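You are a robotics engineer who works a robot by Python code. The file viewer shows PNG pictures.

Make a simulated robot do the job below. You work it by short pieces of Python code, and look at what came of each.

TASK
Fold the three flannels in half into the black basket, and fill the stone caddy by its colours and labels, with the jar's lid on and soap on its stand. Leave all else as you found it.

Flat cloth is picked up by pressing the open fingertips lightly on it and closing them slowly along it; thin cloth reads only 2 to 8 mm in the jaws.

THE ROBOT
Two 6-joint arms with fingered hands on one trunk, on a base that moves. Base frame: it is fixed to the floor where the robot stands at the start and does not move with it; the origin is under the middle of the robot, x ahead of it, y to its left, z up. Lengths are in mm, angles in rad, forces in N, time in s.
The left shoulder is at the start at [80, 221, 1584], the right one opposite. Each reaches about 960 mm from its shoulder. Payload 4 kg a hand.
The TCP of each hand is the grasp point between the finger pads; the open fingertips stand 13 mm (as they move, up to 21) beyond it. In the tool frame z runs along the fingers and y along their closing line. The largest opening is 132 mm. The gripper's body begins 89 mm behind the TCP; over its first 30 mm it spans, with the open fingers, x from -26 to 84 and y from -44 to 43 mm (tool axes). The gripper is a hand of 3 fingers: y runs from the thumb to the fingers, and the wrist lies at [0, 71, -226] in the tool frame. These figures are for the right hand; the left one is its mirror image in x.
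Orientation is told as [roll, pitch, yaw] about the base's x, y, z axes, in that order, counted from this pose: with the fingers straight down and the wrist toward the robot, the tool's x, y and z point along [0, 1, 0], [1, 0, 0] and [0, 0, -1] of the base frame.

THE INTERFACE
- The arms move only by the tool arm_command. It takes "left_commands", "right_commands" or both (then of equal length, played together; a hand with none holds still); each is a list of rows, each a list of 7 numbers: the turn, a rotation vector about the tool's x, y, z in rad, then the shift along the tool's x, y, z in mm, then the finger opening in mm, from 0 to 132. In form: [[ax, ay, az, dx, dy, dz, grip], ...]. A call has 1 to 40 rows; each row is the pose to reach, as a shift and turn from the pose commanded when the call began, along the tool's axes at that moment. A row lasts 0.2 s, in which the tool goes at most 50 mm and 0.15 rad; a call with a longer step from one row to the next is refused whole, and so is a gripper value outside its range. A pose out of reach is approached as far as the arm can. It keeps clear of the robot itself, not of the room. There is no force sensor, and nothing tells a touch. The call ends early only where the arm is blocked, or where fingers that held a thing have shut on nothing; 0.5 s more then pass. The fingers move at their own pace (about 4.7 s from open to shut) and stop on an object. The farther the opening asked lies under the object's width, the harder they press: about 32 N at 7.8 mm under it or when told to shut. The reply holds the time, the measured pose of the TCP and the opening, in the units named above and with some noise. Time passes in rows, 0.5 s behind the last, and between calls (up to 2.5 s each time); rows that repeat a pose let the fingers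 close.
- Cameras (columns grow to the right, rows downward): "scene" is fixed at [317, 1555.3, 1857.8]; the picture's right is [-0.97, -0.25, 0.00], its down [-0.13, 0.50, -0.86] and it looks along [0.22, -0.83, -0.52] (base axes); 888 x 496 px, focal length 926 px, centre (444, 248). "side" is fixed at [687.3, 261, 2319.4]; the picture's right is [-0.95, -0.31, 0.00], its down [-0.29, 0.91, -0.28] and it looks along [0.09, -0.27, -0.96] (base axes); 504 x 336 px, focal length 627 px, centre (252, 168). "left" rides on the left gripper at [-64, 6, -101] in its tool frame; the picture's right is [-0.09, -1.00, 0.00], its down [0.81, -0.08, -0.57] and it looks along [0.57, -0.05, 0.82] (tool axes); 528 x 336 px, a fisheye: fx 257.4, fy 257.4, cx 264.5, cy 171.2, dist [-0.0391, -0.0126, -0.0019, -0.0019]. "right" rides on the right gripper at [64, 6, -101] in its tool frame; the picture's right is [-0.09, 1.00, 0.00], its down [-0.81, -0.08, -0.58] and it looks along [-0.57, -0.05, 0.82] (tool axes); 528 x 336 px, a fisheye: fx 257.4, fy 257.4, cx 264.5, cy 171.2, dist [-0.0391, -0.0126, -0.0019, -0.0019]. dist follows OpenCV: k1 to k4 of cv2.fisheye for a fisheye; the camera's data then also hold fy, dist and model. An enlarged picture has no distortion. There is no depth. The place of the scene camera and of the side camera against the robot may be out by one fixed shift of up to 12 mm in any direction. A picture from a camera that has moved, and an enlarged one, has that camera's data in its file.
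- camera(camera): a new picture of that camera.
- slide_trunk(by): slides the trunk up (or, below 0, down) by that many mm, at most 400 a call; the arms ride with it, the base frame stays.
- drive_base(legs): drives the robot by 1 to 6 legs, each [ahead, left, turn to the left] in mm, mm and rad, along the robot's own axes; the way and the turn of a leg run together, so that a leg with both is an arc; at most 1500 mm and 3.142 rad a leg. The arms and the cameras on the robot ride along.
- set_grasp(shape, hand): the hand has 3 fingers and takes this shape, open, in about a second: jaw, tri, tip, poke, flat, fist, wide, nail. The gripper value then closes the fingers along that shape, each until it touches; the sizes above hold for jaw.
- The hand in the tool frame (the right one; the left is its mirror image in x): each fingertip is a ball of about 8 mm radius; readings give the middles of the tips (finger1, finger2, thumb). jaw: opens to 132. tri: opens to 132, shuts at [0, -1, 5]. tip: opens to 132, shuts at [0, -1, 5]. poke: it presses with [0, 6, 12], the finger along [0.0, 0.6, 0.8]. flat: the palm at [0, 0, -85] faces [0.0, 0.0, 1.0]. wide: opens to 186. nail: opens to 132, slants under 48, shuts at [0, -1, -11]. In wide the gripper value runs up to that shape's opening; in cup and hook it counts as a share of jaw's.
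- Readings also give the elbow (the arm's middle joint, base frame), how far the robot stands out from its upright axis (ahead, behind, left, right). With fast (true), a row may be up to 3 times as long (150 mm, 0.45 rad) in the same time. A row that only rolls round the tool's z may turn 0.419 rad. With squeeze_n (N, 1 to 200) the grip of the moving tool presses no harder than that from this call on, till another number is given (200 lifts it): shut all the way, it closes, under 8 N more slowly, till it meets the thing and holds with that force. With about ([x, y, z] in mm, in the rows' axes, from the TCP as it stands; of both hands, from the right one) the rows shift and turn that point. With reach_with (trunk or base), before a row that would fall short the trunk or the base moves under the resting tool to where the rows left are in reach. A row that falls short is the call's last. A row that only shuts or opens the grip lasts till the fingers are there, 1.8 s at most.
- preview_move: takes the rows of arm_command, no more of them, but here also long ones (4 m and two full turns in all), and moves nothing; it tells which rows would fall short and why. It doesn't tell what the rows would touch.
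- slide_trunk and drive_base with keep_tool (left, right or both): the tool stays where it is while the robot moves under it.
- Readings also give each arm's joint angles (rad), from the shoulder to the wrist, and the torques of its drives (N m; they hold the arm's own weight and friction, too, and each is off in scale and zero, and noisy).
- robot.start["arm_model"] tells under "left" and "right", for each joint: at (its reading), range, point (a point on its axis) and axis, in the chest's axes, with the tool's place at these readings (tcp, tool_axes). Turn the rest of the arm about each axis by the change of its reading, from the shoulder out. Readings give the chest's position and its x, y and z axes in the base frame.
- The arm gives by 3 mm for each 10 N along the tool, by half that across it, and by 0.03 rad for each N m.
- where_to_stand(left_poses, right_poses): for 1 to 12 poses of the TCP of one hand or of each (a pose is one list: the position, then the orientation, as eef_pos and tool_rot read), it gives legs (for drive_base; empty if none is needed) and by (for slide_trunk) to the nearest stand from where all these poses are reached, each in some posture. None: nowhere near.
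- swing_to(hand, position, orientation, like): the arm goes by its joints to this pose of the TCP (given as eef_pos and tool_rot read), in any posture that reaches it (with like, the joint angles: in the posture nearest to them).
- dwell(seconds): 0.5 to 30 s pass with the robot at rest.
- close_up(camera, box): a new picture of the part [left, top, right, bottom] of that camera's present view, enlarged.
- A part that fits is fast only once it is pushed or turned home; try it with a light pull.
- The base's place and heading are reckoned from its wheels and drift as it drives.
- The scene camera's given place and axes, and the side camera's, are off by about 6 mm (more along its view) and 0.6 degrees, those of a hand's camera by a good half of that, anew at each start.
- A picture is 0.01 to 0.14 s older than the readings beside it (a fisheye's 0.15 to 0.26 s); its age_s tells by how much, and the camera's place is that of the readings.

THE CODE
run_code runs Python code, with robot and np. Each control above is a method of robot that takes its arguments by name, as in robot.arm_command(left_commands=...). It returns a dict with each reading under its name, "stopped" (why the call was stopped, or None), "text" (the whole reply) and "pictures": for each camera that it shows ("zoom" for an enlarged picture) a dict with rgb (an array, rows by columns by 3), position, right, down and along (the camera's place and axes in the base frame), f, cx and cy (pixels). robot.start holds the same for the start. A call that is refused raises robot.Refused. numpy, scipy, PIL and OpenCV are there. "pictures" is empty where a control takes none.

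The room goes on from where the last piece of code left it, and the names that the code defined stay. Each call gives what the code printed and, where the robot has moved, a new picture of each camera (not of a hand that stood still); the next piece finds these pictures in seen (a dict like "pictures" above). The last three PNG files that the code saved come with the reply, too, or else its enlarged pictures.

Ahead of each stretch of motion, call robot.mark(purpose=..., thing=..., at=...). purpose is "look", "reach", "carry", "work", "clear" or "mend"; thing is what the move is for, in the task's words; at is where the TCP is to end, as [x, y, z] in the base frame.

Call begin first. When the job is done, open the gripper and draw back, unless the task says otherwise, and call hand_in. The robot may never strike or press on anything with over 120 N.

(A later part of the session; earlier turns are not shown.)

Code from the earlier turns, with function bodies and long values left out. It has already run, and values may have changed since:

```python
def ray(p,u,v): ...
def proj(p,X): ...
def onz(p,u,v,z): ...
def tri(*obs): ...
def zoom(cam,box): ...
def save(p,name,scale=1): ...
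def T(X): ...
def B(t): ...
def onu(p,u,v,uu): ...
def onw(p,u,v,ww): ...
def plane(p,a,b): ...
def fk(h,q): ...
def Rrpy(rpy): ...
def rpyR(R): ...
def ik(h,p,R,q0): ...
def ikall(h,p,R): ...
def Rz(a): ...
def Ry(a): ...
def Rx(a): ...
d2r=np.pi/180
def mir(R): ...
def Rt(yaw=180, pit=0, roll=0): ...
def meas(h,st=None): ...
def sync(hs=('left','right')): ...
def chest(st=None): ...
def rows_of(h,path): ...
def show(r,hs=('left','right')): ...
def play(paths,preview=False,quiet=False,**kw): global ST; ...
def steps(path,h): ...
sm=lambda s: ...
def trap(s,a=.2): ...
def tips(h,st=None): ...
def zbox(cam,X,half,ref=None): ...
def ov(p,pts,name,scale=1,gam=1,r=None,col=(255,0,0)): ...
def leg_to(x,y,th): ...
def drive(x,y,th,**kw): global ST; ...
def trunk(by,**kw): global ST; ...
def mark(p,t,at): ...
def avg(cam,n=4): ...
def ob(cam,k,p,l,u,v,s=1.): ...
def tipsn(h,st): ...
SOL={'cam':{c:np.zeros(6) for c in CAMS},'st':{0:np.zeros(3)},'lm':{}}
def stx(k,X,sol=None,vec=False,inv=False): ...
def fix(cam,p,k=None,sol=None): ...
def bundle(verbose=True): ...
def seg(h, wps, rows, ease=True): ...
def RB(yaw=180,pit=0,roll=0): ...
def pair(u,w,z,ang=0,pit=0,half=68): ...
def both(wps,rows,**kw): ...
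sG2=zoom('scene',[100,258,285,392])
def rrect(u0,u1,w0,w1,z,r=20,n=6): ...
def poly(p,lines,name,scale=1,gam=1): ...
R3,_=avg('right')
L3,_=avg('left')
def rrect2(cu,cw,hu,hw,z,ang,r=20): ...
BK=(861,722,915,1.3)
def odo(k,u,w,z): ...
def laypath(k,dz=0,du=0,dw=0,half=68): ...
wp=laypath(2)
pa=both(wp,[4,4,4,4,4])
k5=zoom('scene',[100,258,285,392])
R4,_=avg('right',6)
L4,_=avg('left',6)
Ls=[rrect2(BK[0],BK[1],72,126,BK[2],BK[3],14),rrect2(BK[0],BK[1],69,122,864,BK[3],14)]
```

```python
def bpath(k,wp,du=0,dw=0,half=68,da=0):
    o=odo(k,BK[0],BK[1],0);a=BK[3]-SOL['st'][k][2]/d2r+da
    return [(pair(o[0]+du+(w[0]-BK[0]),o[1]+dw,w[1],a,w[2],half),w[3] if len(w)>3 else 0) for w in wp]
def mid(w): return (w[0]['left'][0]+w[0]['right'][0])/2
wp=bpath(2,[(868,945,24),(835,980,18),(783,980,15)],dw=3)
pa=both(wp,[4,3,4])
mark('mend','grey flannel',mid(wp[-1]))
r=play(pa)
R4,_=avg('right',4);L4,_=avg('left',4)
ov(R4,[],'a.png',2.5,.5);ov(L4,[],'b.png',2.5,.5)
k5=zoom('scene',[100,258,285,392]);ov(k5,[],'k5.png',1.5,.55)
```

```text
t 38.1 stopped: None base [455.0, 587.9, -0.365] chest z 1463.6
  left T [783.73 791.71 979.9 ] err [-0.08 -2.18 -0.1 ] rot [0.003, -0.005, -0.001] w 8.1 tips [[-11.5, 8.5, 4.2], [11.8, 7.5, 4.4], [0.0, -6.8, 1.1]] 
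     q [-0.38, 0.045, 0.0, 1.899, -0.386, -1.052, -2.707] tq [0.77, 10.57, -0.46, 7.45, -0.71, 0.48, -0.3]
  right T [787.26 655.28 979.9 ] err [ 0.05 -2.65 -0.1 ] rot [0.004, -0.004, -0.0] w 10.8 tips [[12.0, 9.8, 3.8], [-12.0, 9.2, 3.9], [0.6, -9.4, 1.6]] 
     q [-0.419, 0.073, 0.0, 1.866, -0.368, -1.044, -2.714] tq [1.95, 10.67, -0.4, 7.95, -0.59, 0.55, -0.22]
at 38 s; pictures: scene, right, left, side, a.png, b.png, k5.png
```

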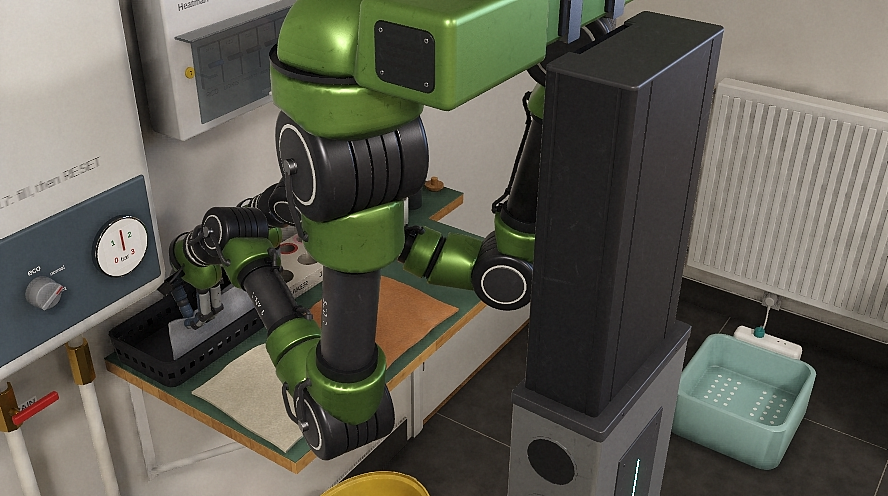

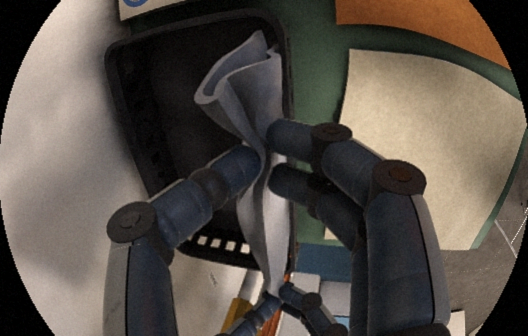

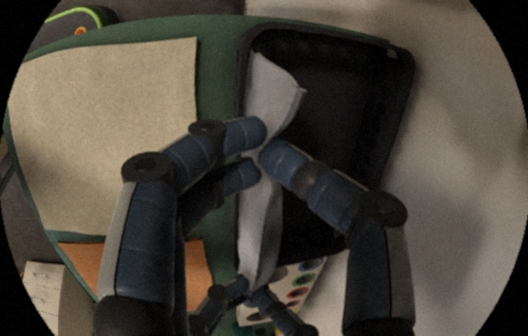

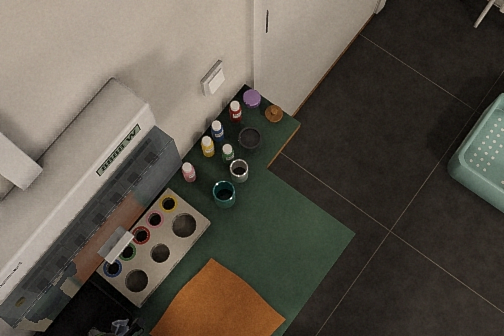

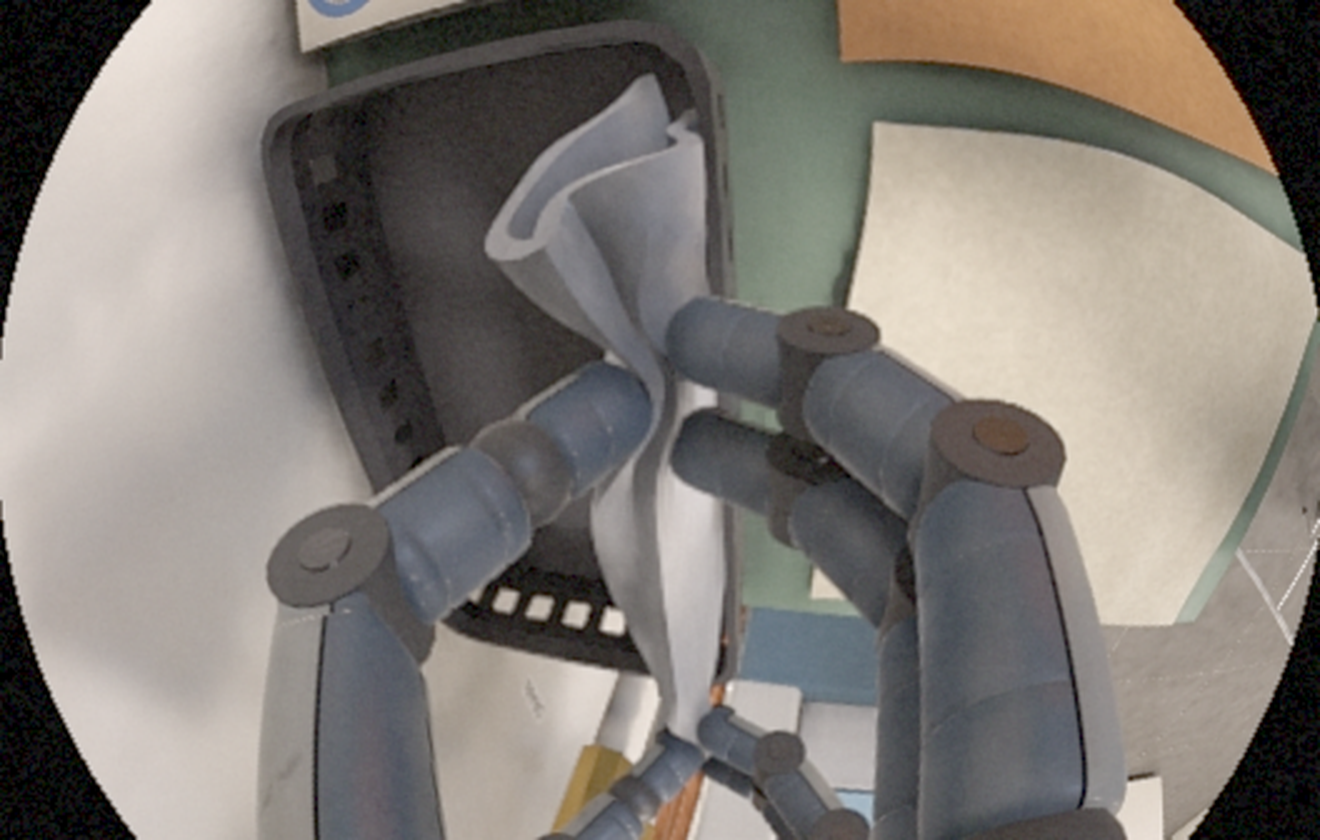

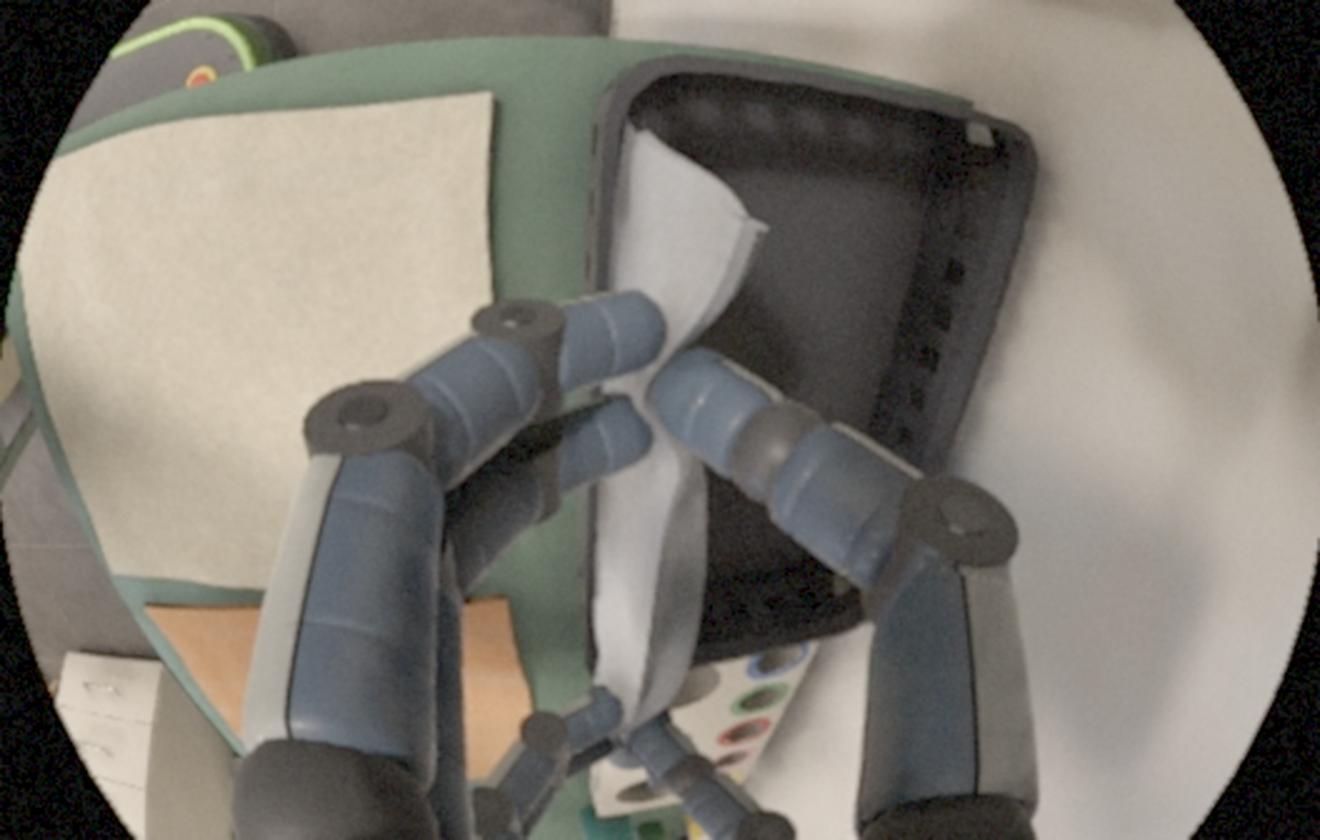

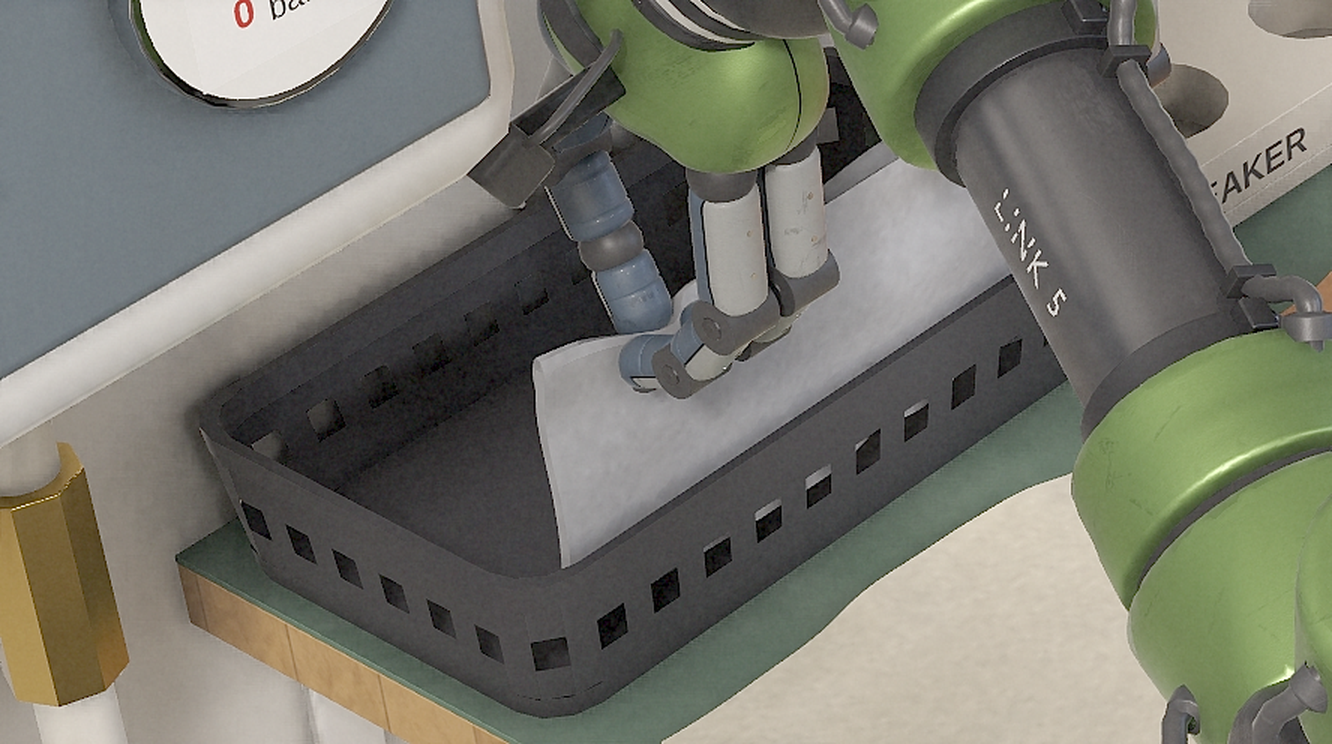

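```python
wp=bpath(2,[(792,956,15),(822,932,19),(865,904,26),(903,888,30)],dw=5)
pa=both(wp,[3,3,4,5])
mark('carry','grey flannel',mid(wp[-1]))
r=play(pa)
R4,_=avg('right',4);L4,_=avg('left',4)
ov(R4,[],'a.png',2.5,.42);ov(L4,[],'b.png',2.5,.42)
```

```text
t 42.0 stopped: None base [455.0, 587.9, -0.365] chest z 1463.6
  left T [903.5  794.01 888.7 ] err [-0.32 -1.88  0.7 ] rot [0.002, -0.002, -0.0] w 8.1 tips [[-11.5, 8.5, 4.2], [11.8, 7.5, 4.4], [0.0, -6.8, 1.1]] 
     q [-0.316, 0.209, 0.0, 1.311, -0.822, -0.447, -2.253] tq [1.33, 12.7, -0.51, 6.92, -0.67, 0.3, -0.22]
  right T [907.07 658.03 888.3 ] err [-0.14 -1.9   0.3 ] rot [0.001, -0.001, 0.002] w 10.3 tips [[12.0, 10.4, 2.5], [-12.3, 7.8, 2.6], [0.6, -9.4, 1.6]] 
     q [-0.358, 0.243, 0.0, 1.265, -0.819, -0.428, -2.253] tq [1.97, 14.76, -0.55, 7.0, -0.59, 0.33, -0.15]
at 42 s; pictures: scene, right, left, side, a.png, b.png
```

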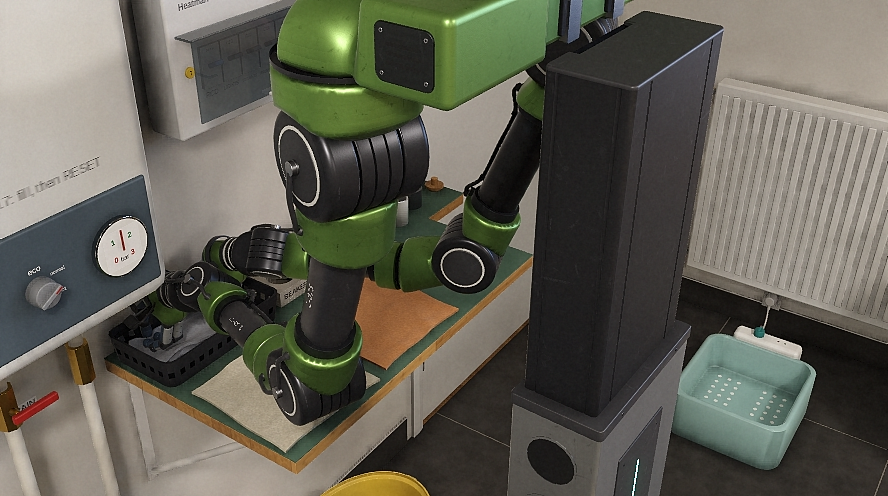

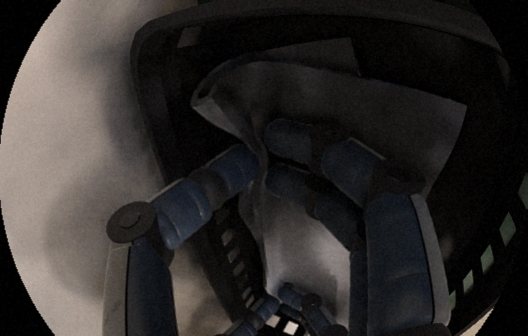

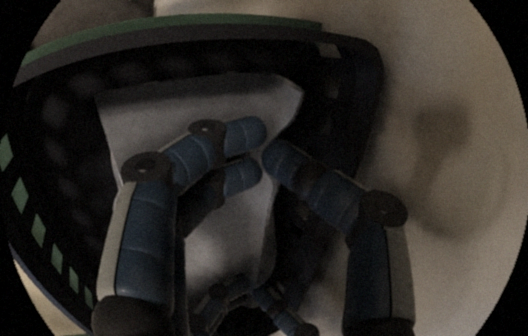

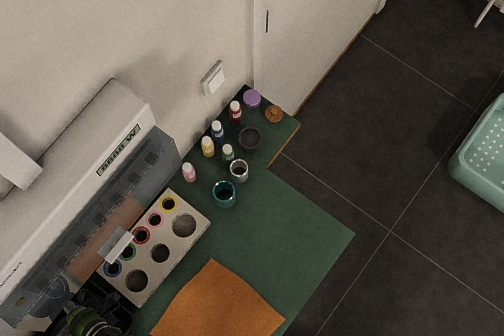

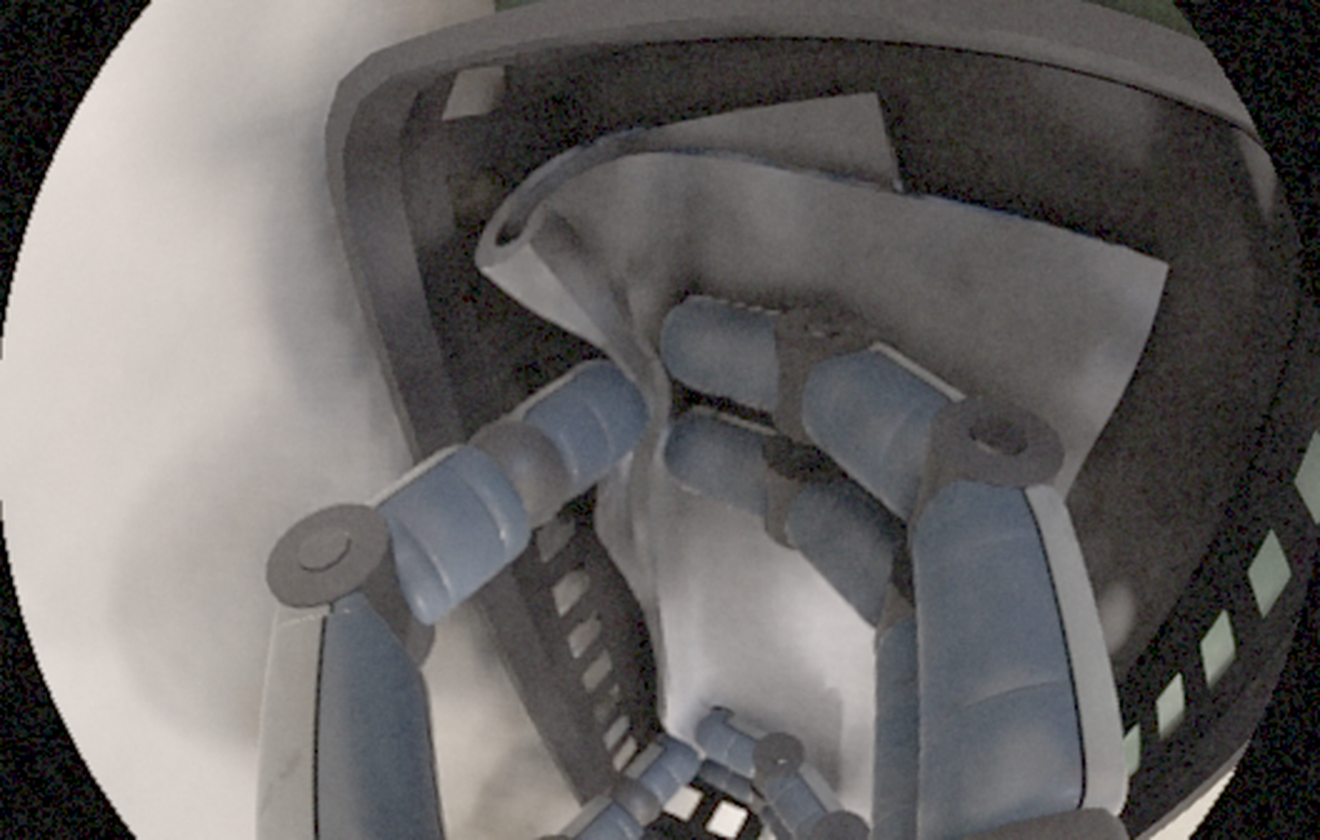

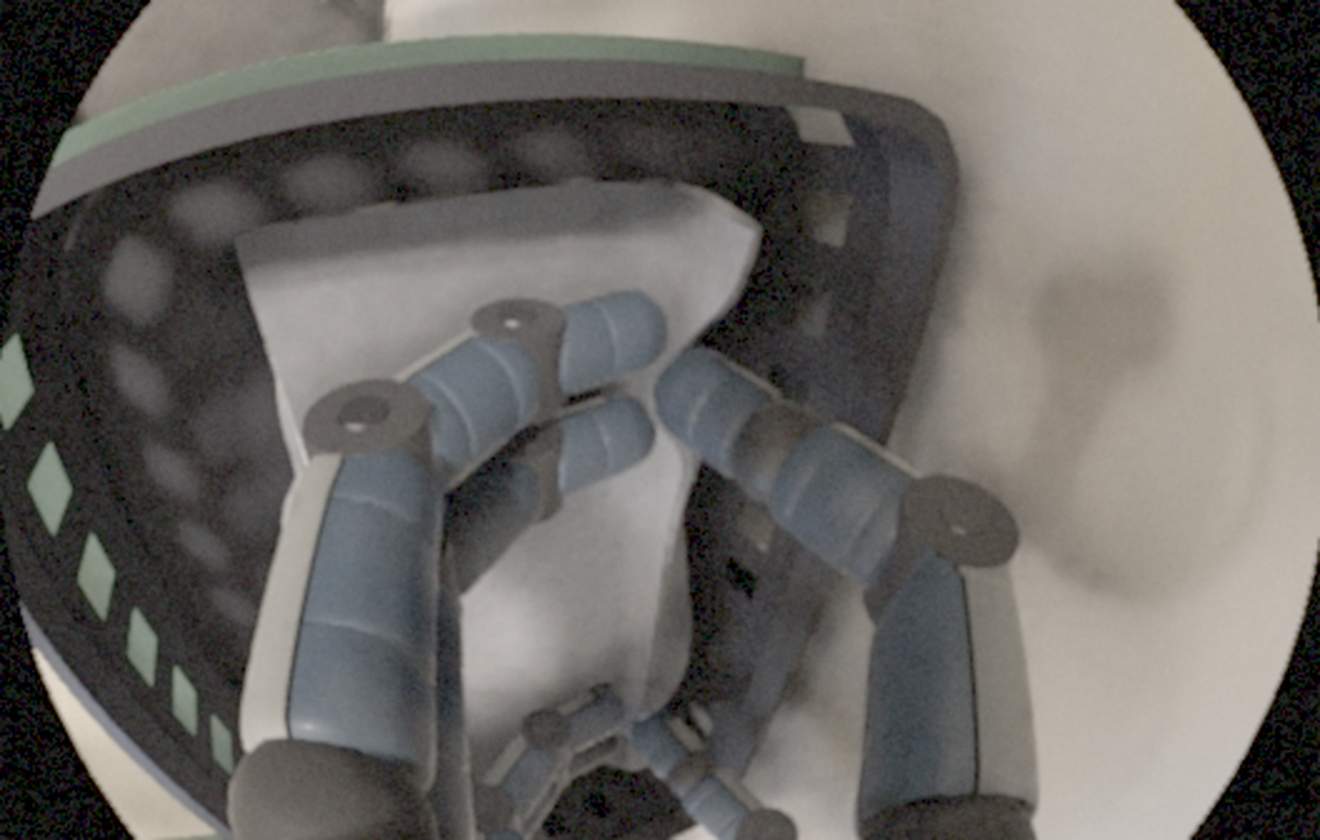

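```python
wp=bpath(2,[(905,935,30),(906,982,30),(899,958,30),(873,929,24),(842,905,15)],dw=5)
pa=both(wp,[3,3,3,4,5])
mark('mend','grey flannel',mid(wp[-1]))
r=play(pa)
R4,_=avg('right',4);L4,_=avg('left',4)
ov(R4,[],'a.png',2.5,.42);ov(L4,[],'b.png',2.5,.42)
k5=zoom('scene',[100,258,285,392]);ov(k5,[],'k5.png',1.5,.55)
```

```text
t 46.2 stopped: None base [455.0, 587.8, -0.365] chest z 1463.6
  left T [842.53 793.3  905.4 ] err [-0.28 -2.58  0.4 ] rot [0.002, -0.003, -0.005] w 7.9 tips [[-11.5, 8.5, 4.2], [11.8, 7.5, 4.4], [0.0, -6.8, 1.1]] 
     q [-0.326, 0.161, 0.0, 1.539, -0.401, -0.808, -2.655] tq [1.12, 12.52, -0.09, 6.66, -0.61, 0.54, -0.25]
  right T [846.35 657.52 905.3 ] err [ 0.14 -2.41  0.3 ] rot [-0.001, -0.003, 0.003] w 10.3 tips [[12.5, 9.6, 3.5], [-12.2, 8.0, 4.8], [0.6, -9.4, 1.6]] 
     q [-0.372, 0.192, 0.0, 1.497, -0.398, -0.794, -2.655] tq [1.25, 13.12, -0.45, 7.75, -0.63, 0.48, -0.14]
at 46 s; pictures: scene, right, left, side, a.png, b.png, k5.png
```

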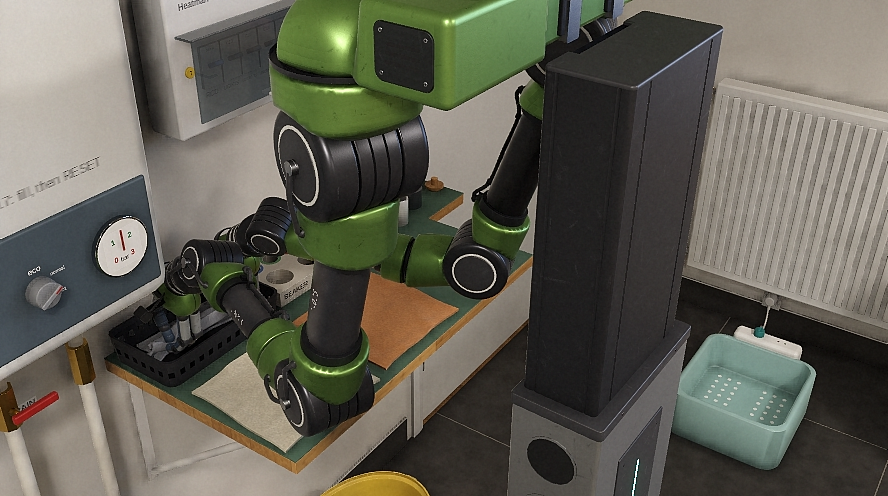

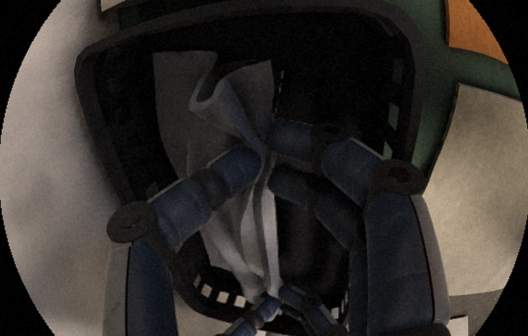

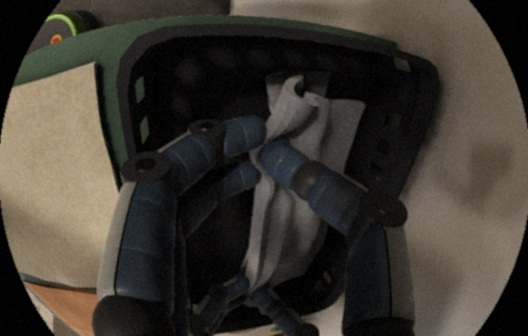

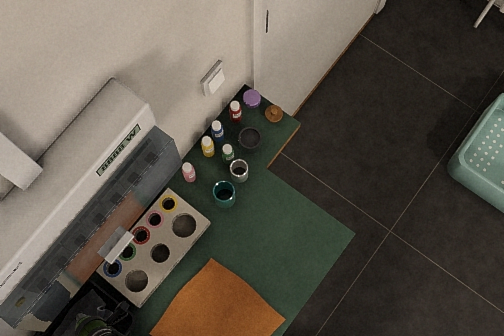

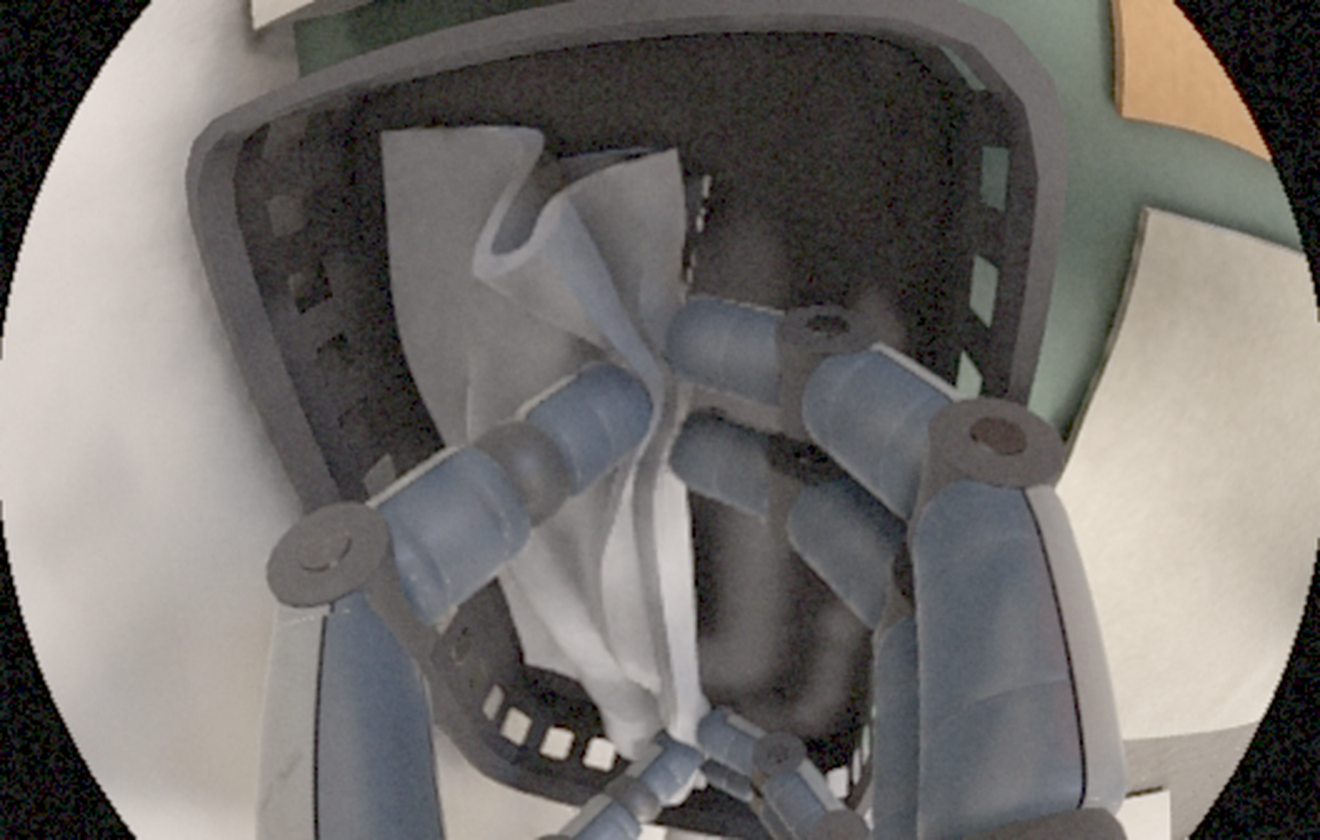

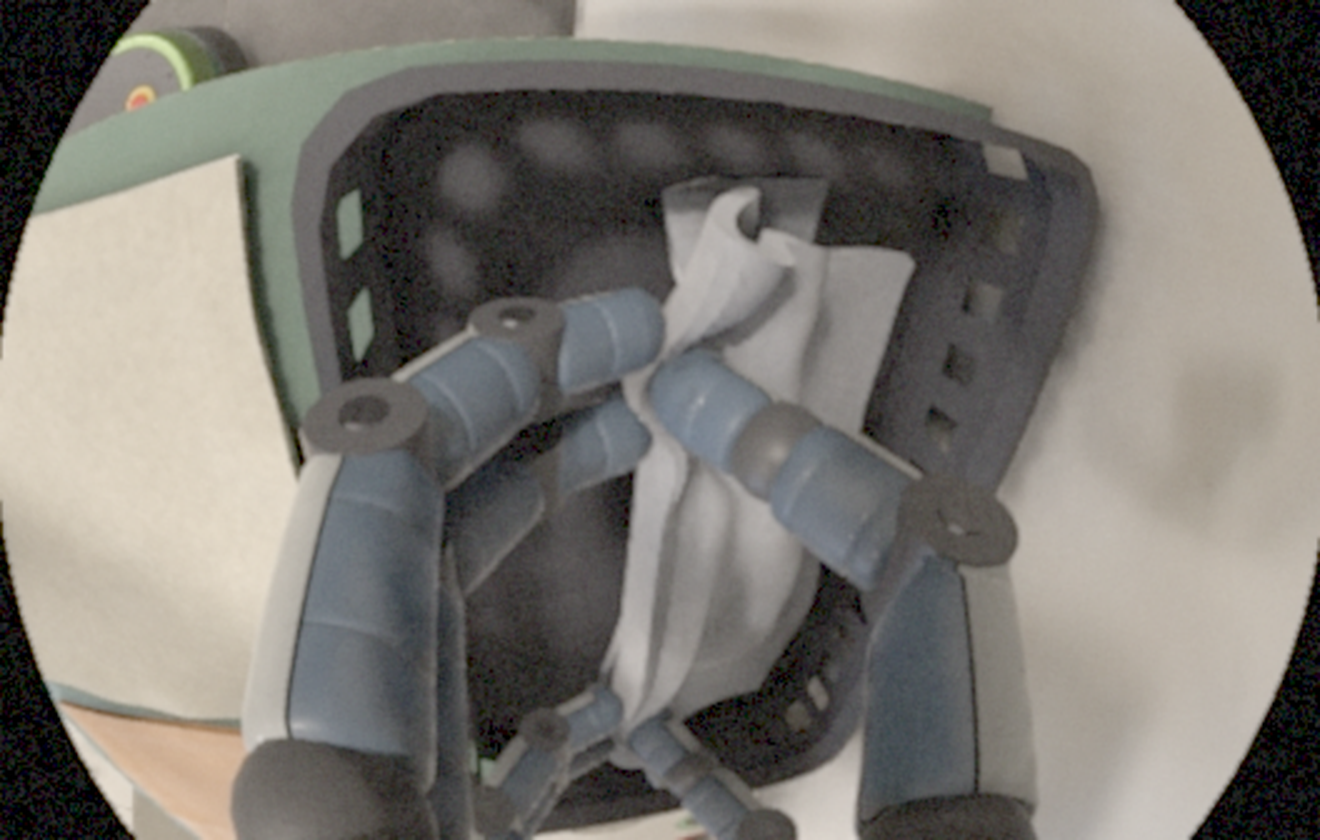

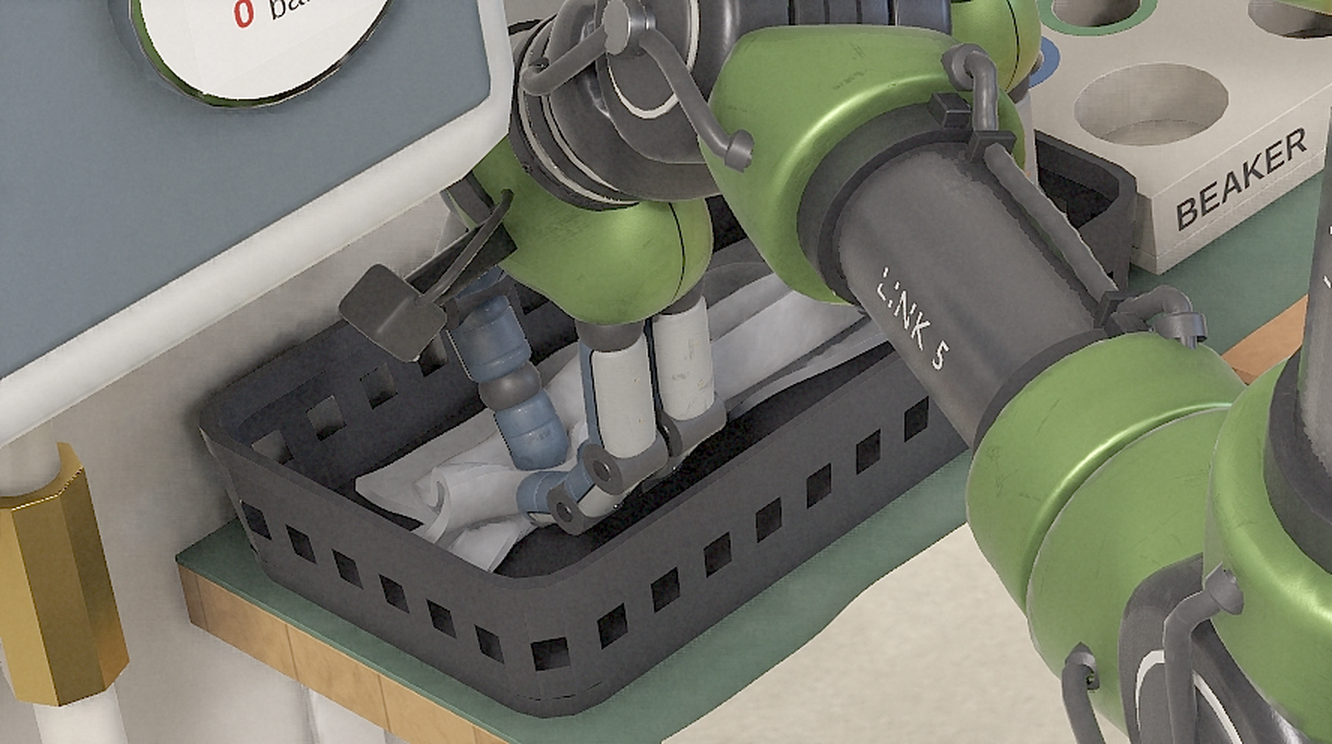

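```python
wp=bpath(2,[(850,960,22),(865,1004,30),(895,994,37),(921,986,42)],dw=5)
pa=both(wp,[3,4,3,4])
play(pa,preview=True)
mark('mend','grey flannel',mid(wp[-1]))
r=play(pa)
R4,_=avg('right',4);L4,_=avg('left',4)
ov(R4,[],'a.png',2.5,.42);ov(L4,[],'b.png',2.5,.42)
k5=zoom('scene',[100,258,285,392]);ov(k5,[],'k5.png',1.5,.55)
```

```text
every row is in reach
left fingertips at the last pose, as now bent (base frame): [[1145.0, 424.0, 978.0], [1137.0, 402.0, 978.0], [1150.0, 410.0, 991.0]]
right fingertips at the last pose, as now bent (base frame): [[1090.0, 274.0, 976.0], [1100.0, 296.0, 978.0], [1107.0, 281.0, 991.0]]
t 49.6 stopped: None base [455.0, 587.9, -0.365] chest z 1463.6
  left T [921.71 793.69 986.5 ] err [-0.1  -2.19  0.5 ] rot [0.003, 0.001, 0.0] w 7.9 tips [[-11.5, 8.5, 4.2], [11.3, 7.9, 2.9], [0.0, -6.8, 1.1]] 
     q [-0.326, 0.169, 0.0, 1.534, -0.918, -0.445, -2.225] tq [0.95, 12.49, -0.5, 7.57, -0.72, 0.44, -0.16]
  right T [925.21 657.89 985.7 ] err [-0.   -2.03 -0.3 ] rot [0.001, -0.002, 0.003] w 10.2 tips [[12.9, 9.1, 2.8], [-12.5, 7.0, 2.3], [-0.1, -11.1, 1.9]] 
     q [-0.367, 0.197, 0.0, 1.496, -0.922, -0.422, -2.217] tq [2.39, 14.04, 0.12, 7.89, -0.58, 0.52, -0.1]
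at 50 s; pictures: scene, right, left, side, a.png, b.png, k5.png
```

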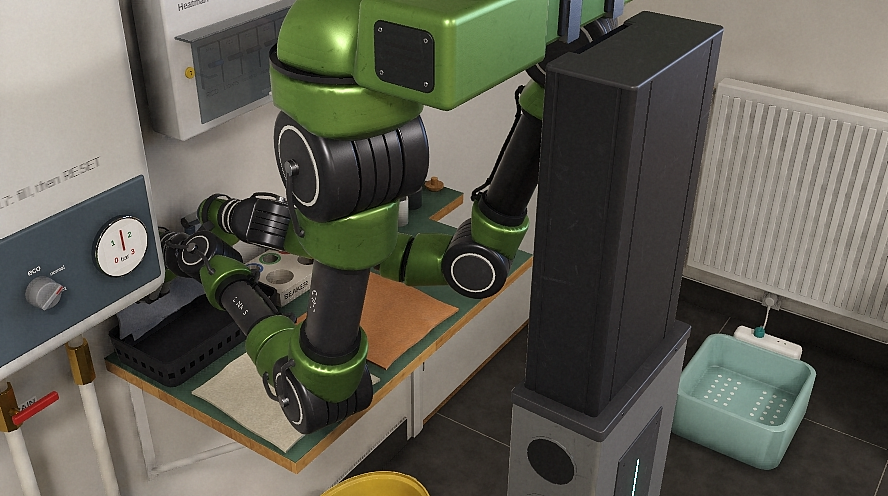

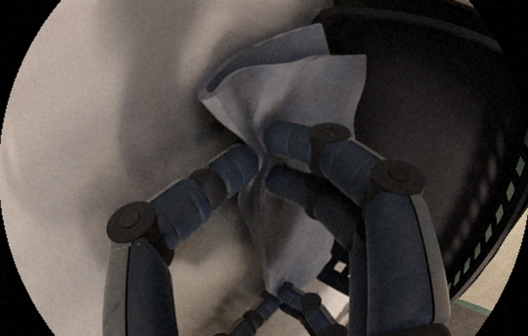

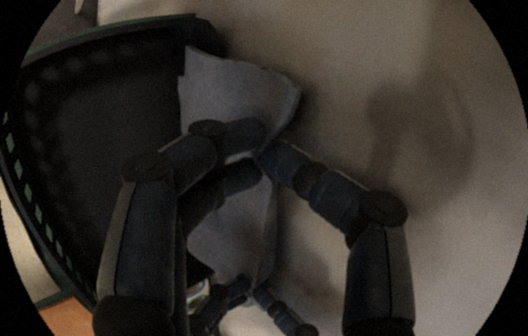

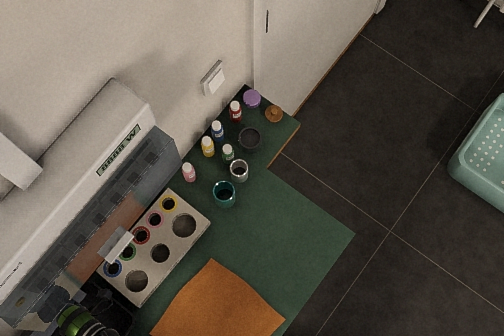

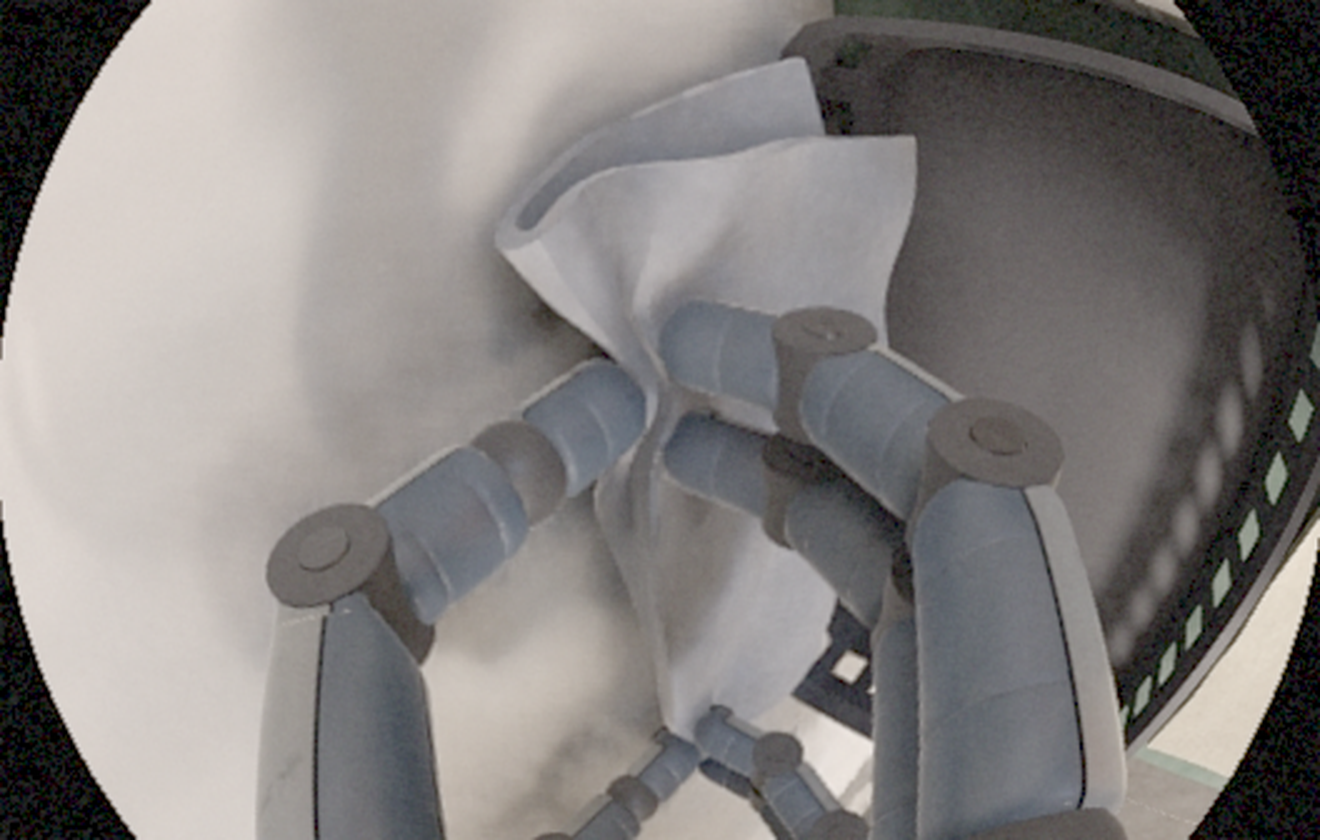

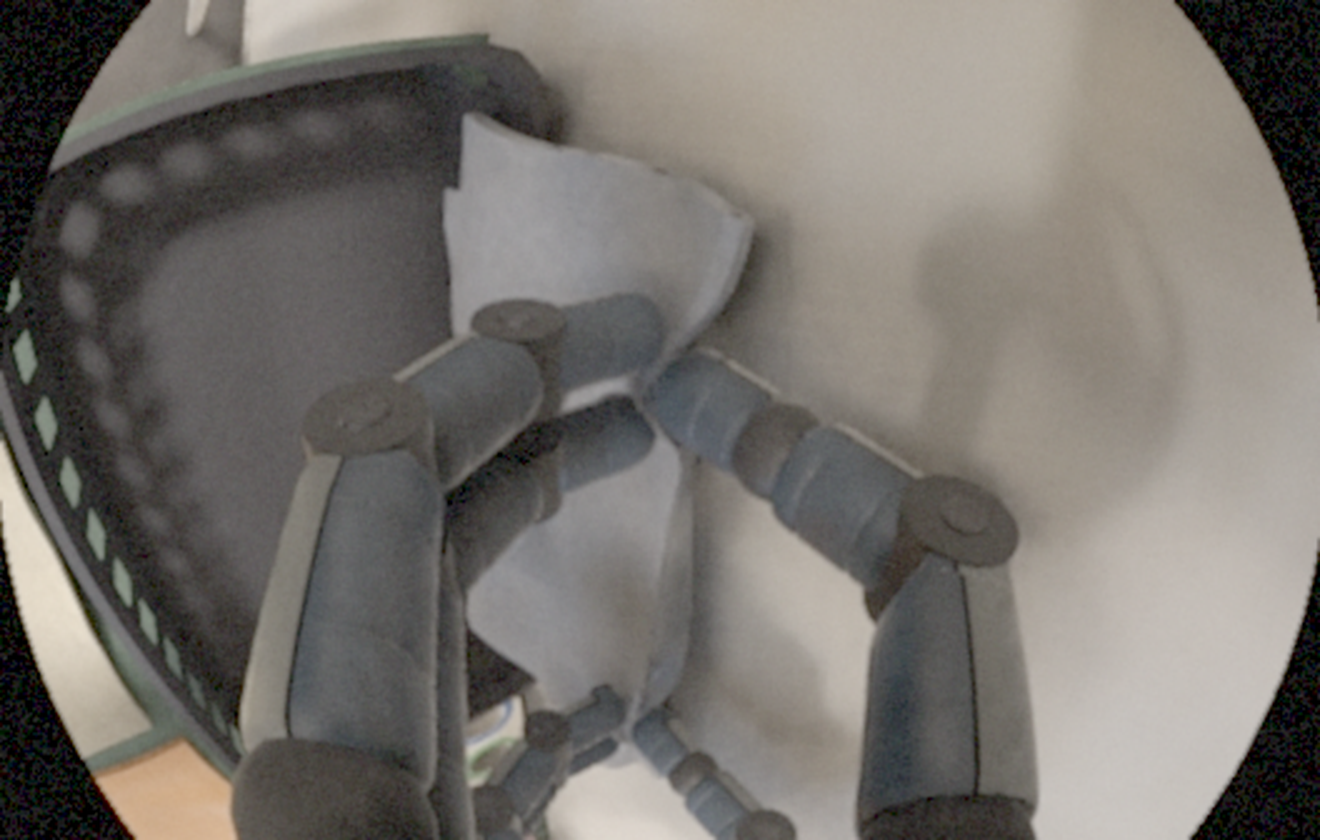

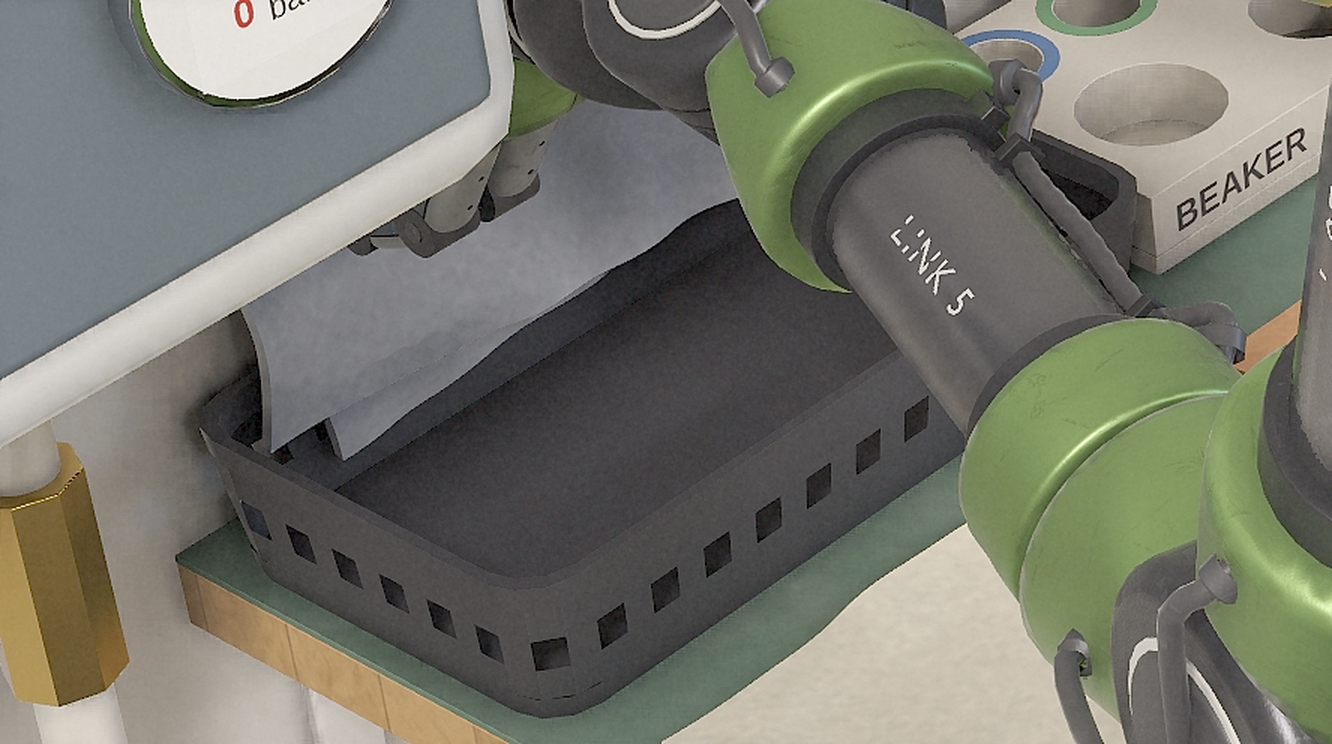

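```python
k=fix('scene',k5);l=fix('left',L4,2);rr=fix('right',R4,2)
for n,(a,b) in dict(nearL=((271,452),(463,115)),farL=((343,460),(445,190))).items():
    X,e=tri((k,a[0]/1.5,a[1]/1.5),(l,b[0]/2.5,b[1]/2.5));print(n,T(X),e)
for n,(u,v) in dict(farR=(803,58),nearR=(914,137)).items(): print(n,[T(onu(rr,u/2.5,v/2.5,uu)) for uu in (915,925,935)])
X,e=tri((rr,914/2.5,137/2.5),(l,468/2.5,622/2.5));print(T(X),e)
X,e=tri((rr,803/2.5,58/2.5),(l,533/2.5,682/2.5));print(T(X),e)
```

```text
nearL [922.46 835.64 896.01] [1.1, 1.1]
farL [926.52 809.29 875.47] [1.2, 1.2]
farR [array([915. , 598.5, 949.1]), array([925.  , 599.55, 931.63]), array([935.  , 600.6 , 914.16])]
nearR [array([915.  , 620.76, 890.72]), array([925.  , 625.59, 863.33]), array([935.  , 630.42, 835.95])]
[915.66 621.46 886.29] [0.9, 0.9]
[929.67 600.21 919.18] [2.1, 2.1]
at 50 s; pictures: none, as the robot has not moved
```

```python
a=zoom('right',[0,200,200,336]);print({q:(b if q!='rgb' else b.shape) for q,b in a.items()});ov(a,[],'a.png',2,.5)
b=zoom('left',[380,0,528,120]);ov(b,[],'b.png',2,.5)
for p,cam in ((a,'right'),(b,'left')):
    H,Wd=p['rgb'].shape[:2]
    print([T(ray(fix(cam,p,2),u,v)[1]) for u,v in ((0,0),(Wd,0),(0,H),(Wd,H))],T(p['position']))
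```

```text
{'position': array([1010.3,  247.3, 1056.4]), 'right': array([-0.67,  0.33, -0.67]), 'down': array([-0.04,  0.88,  0.48]), 'along': array([ 0.74,  0.35, -0.57]), 'f': 260.2, 'cx': 557.7, 'cy': -30.1, 'age_s': 0.198, 'rgb': (528, 528, 3)}
[array([0.9 , 0.22, 0.38]), array([ 0.61,  0.67, -0.44]), array([0.44, 0.68, 0.59]), array([-0.04,  0.97,  0.22])] [ 855.47  591.63 1056.4 ]
[array([ 0.61,  0.52, -0.61]), array([ 0.89,  0.45, -0.05]), array([ 0.8 , -0.34, -0.5 ]), array([ 0.94, -0.06,  0.32])] [ 848.37  858.16 1056.7 ]
at 50 s; pictures: a.png, b.png
```

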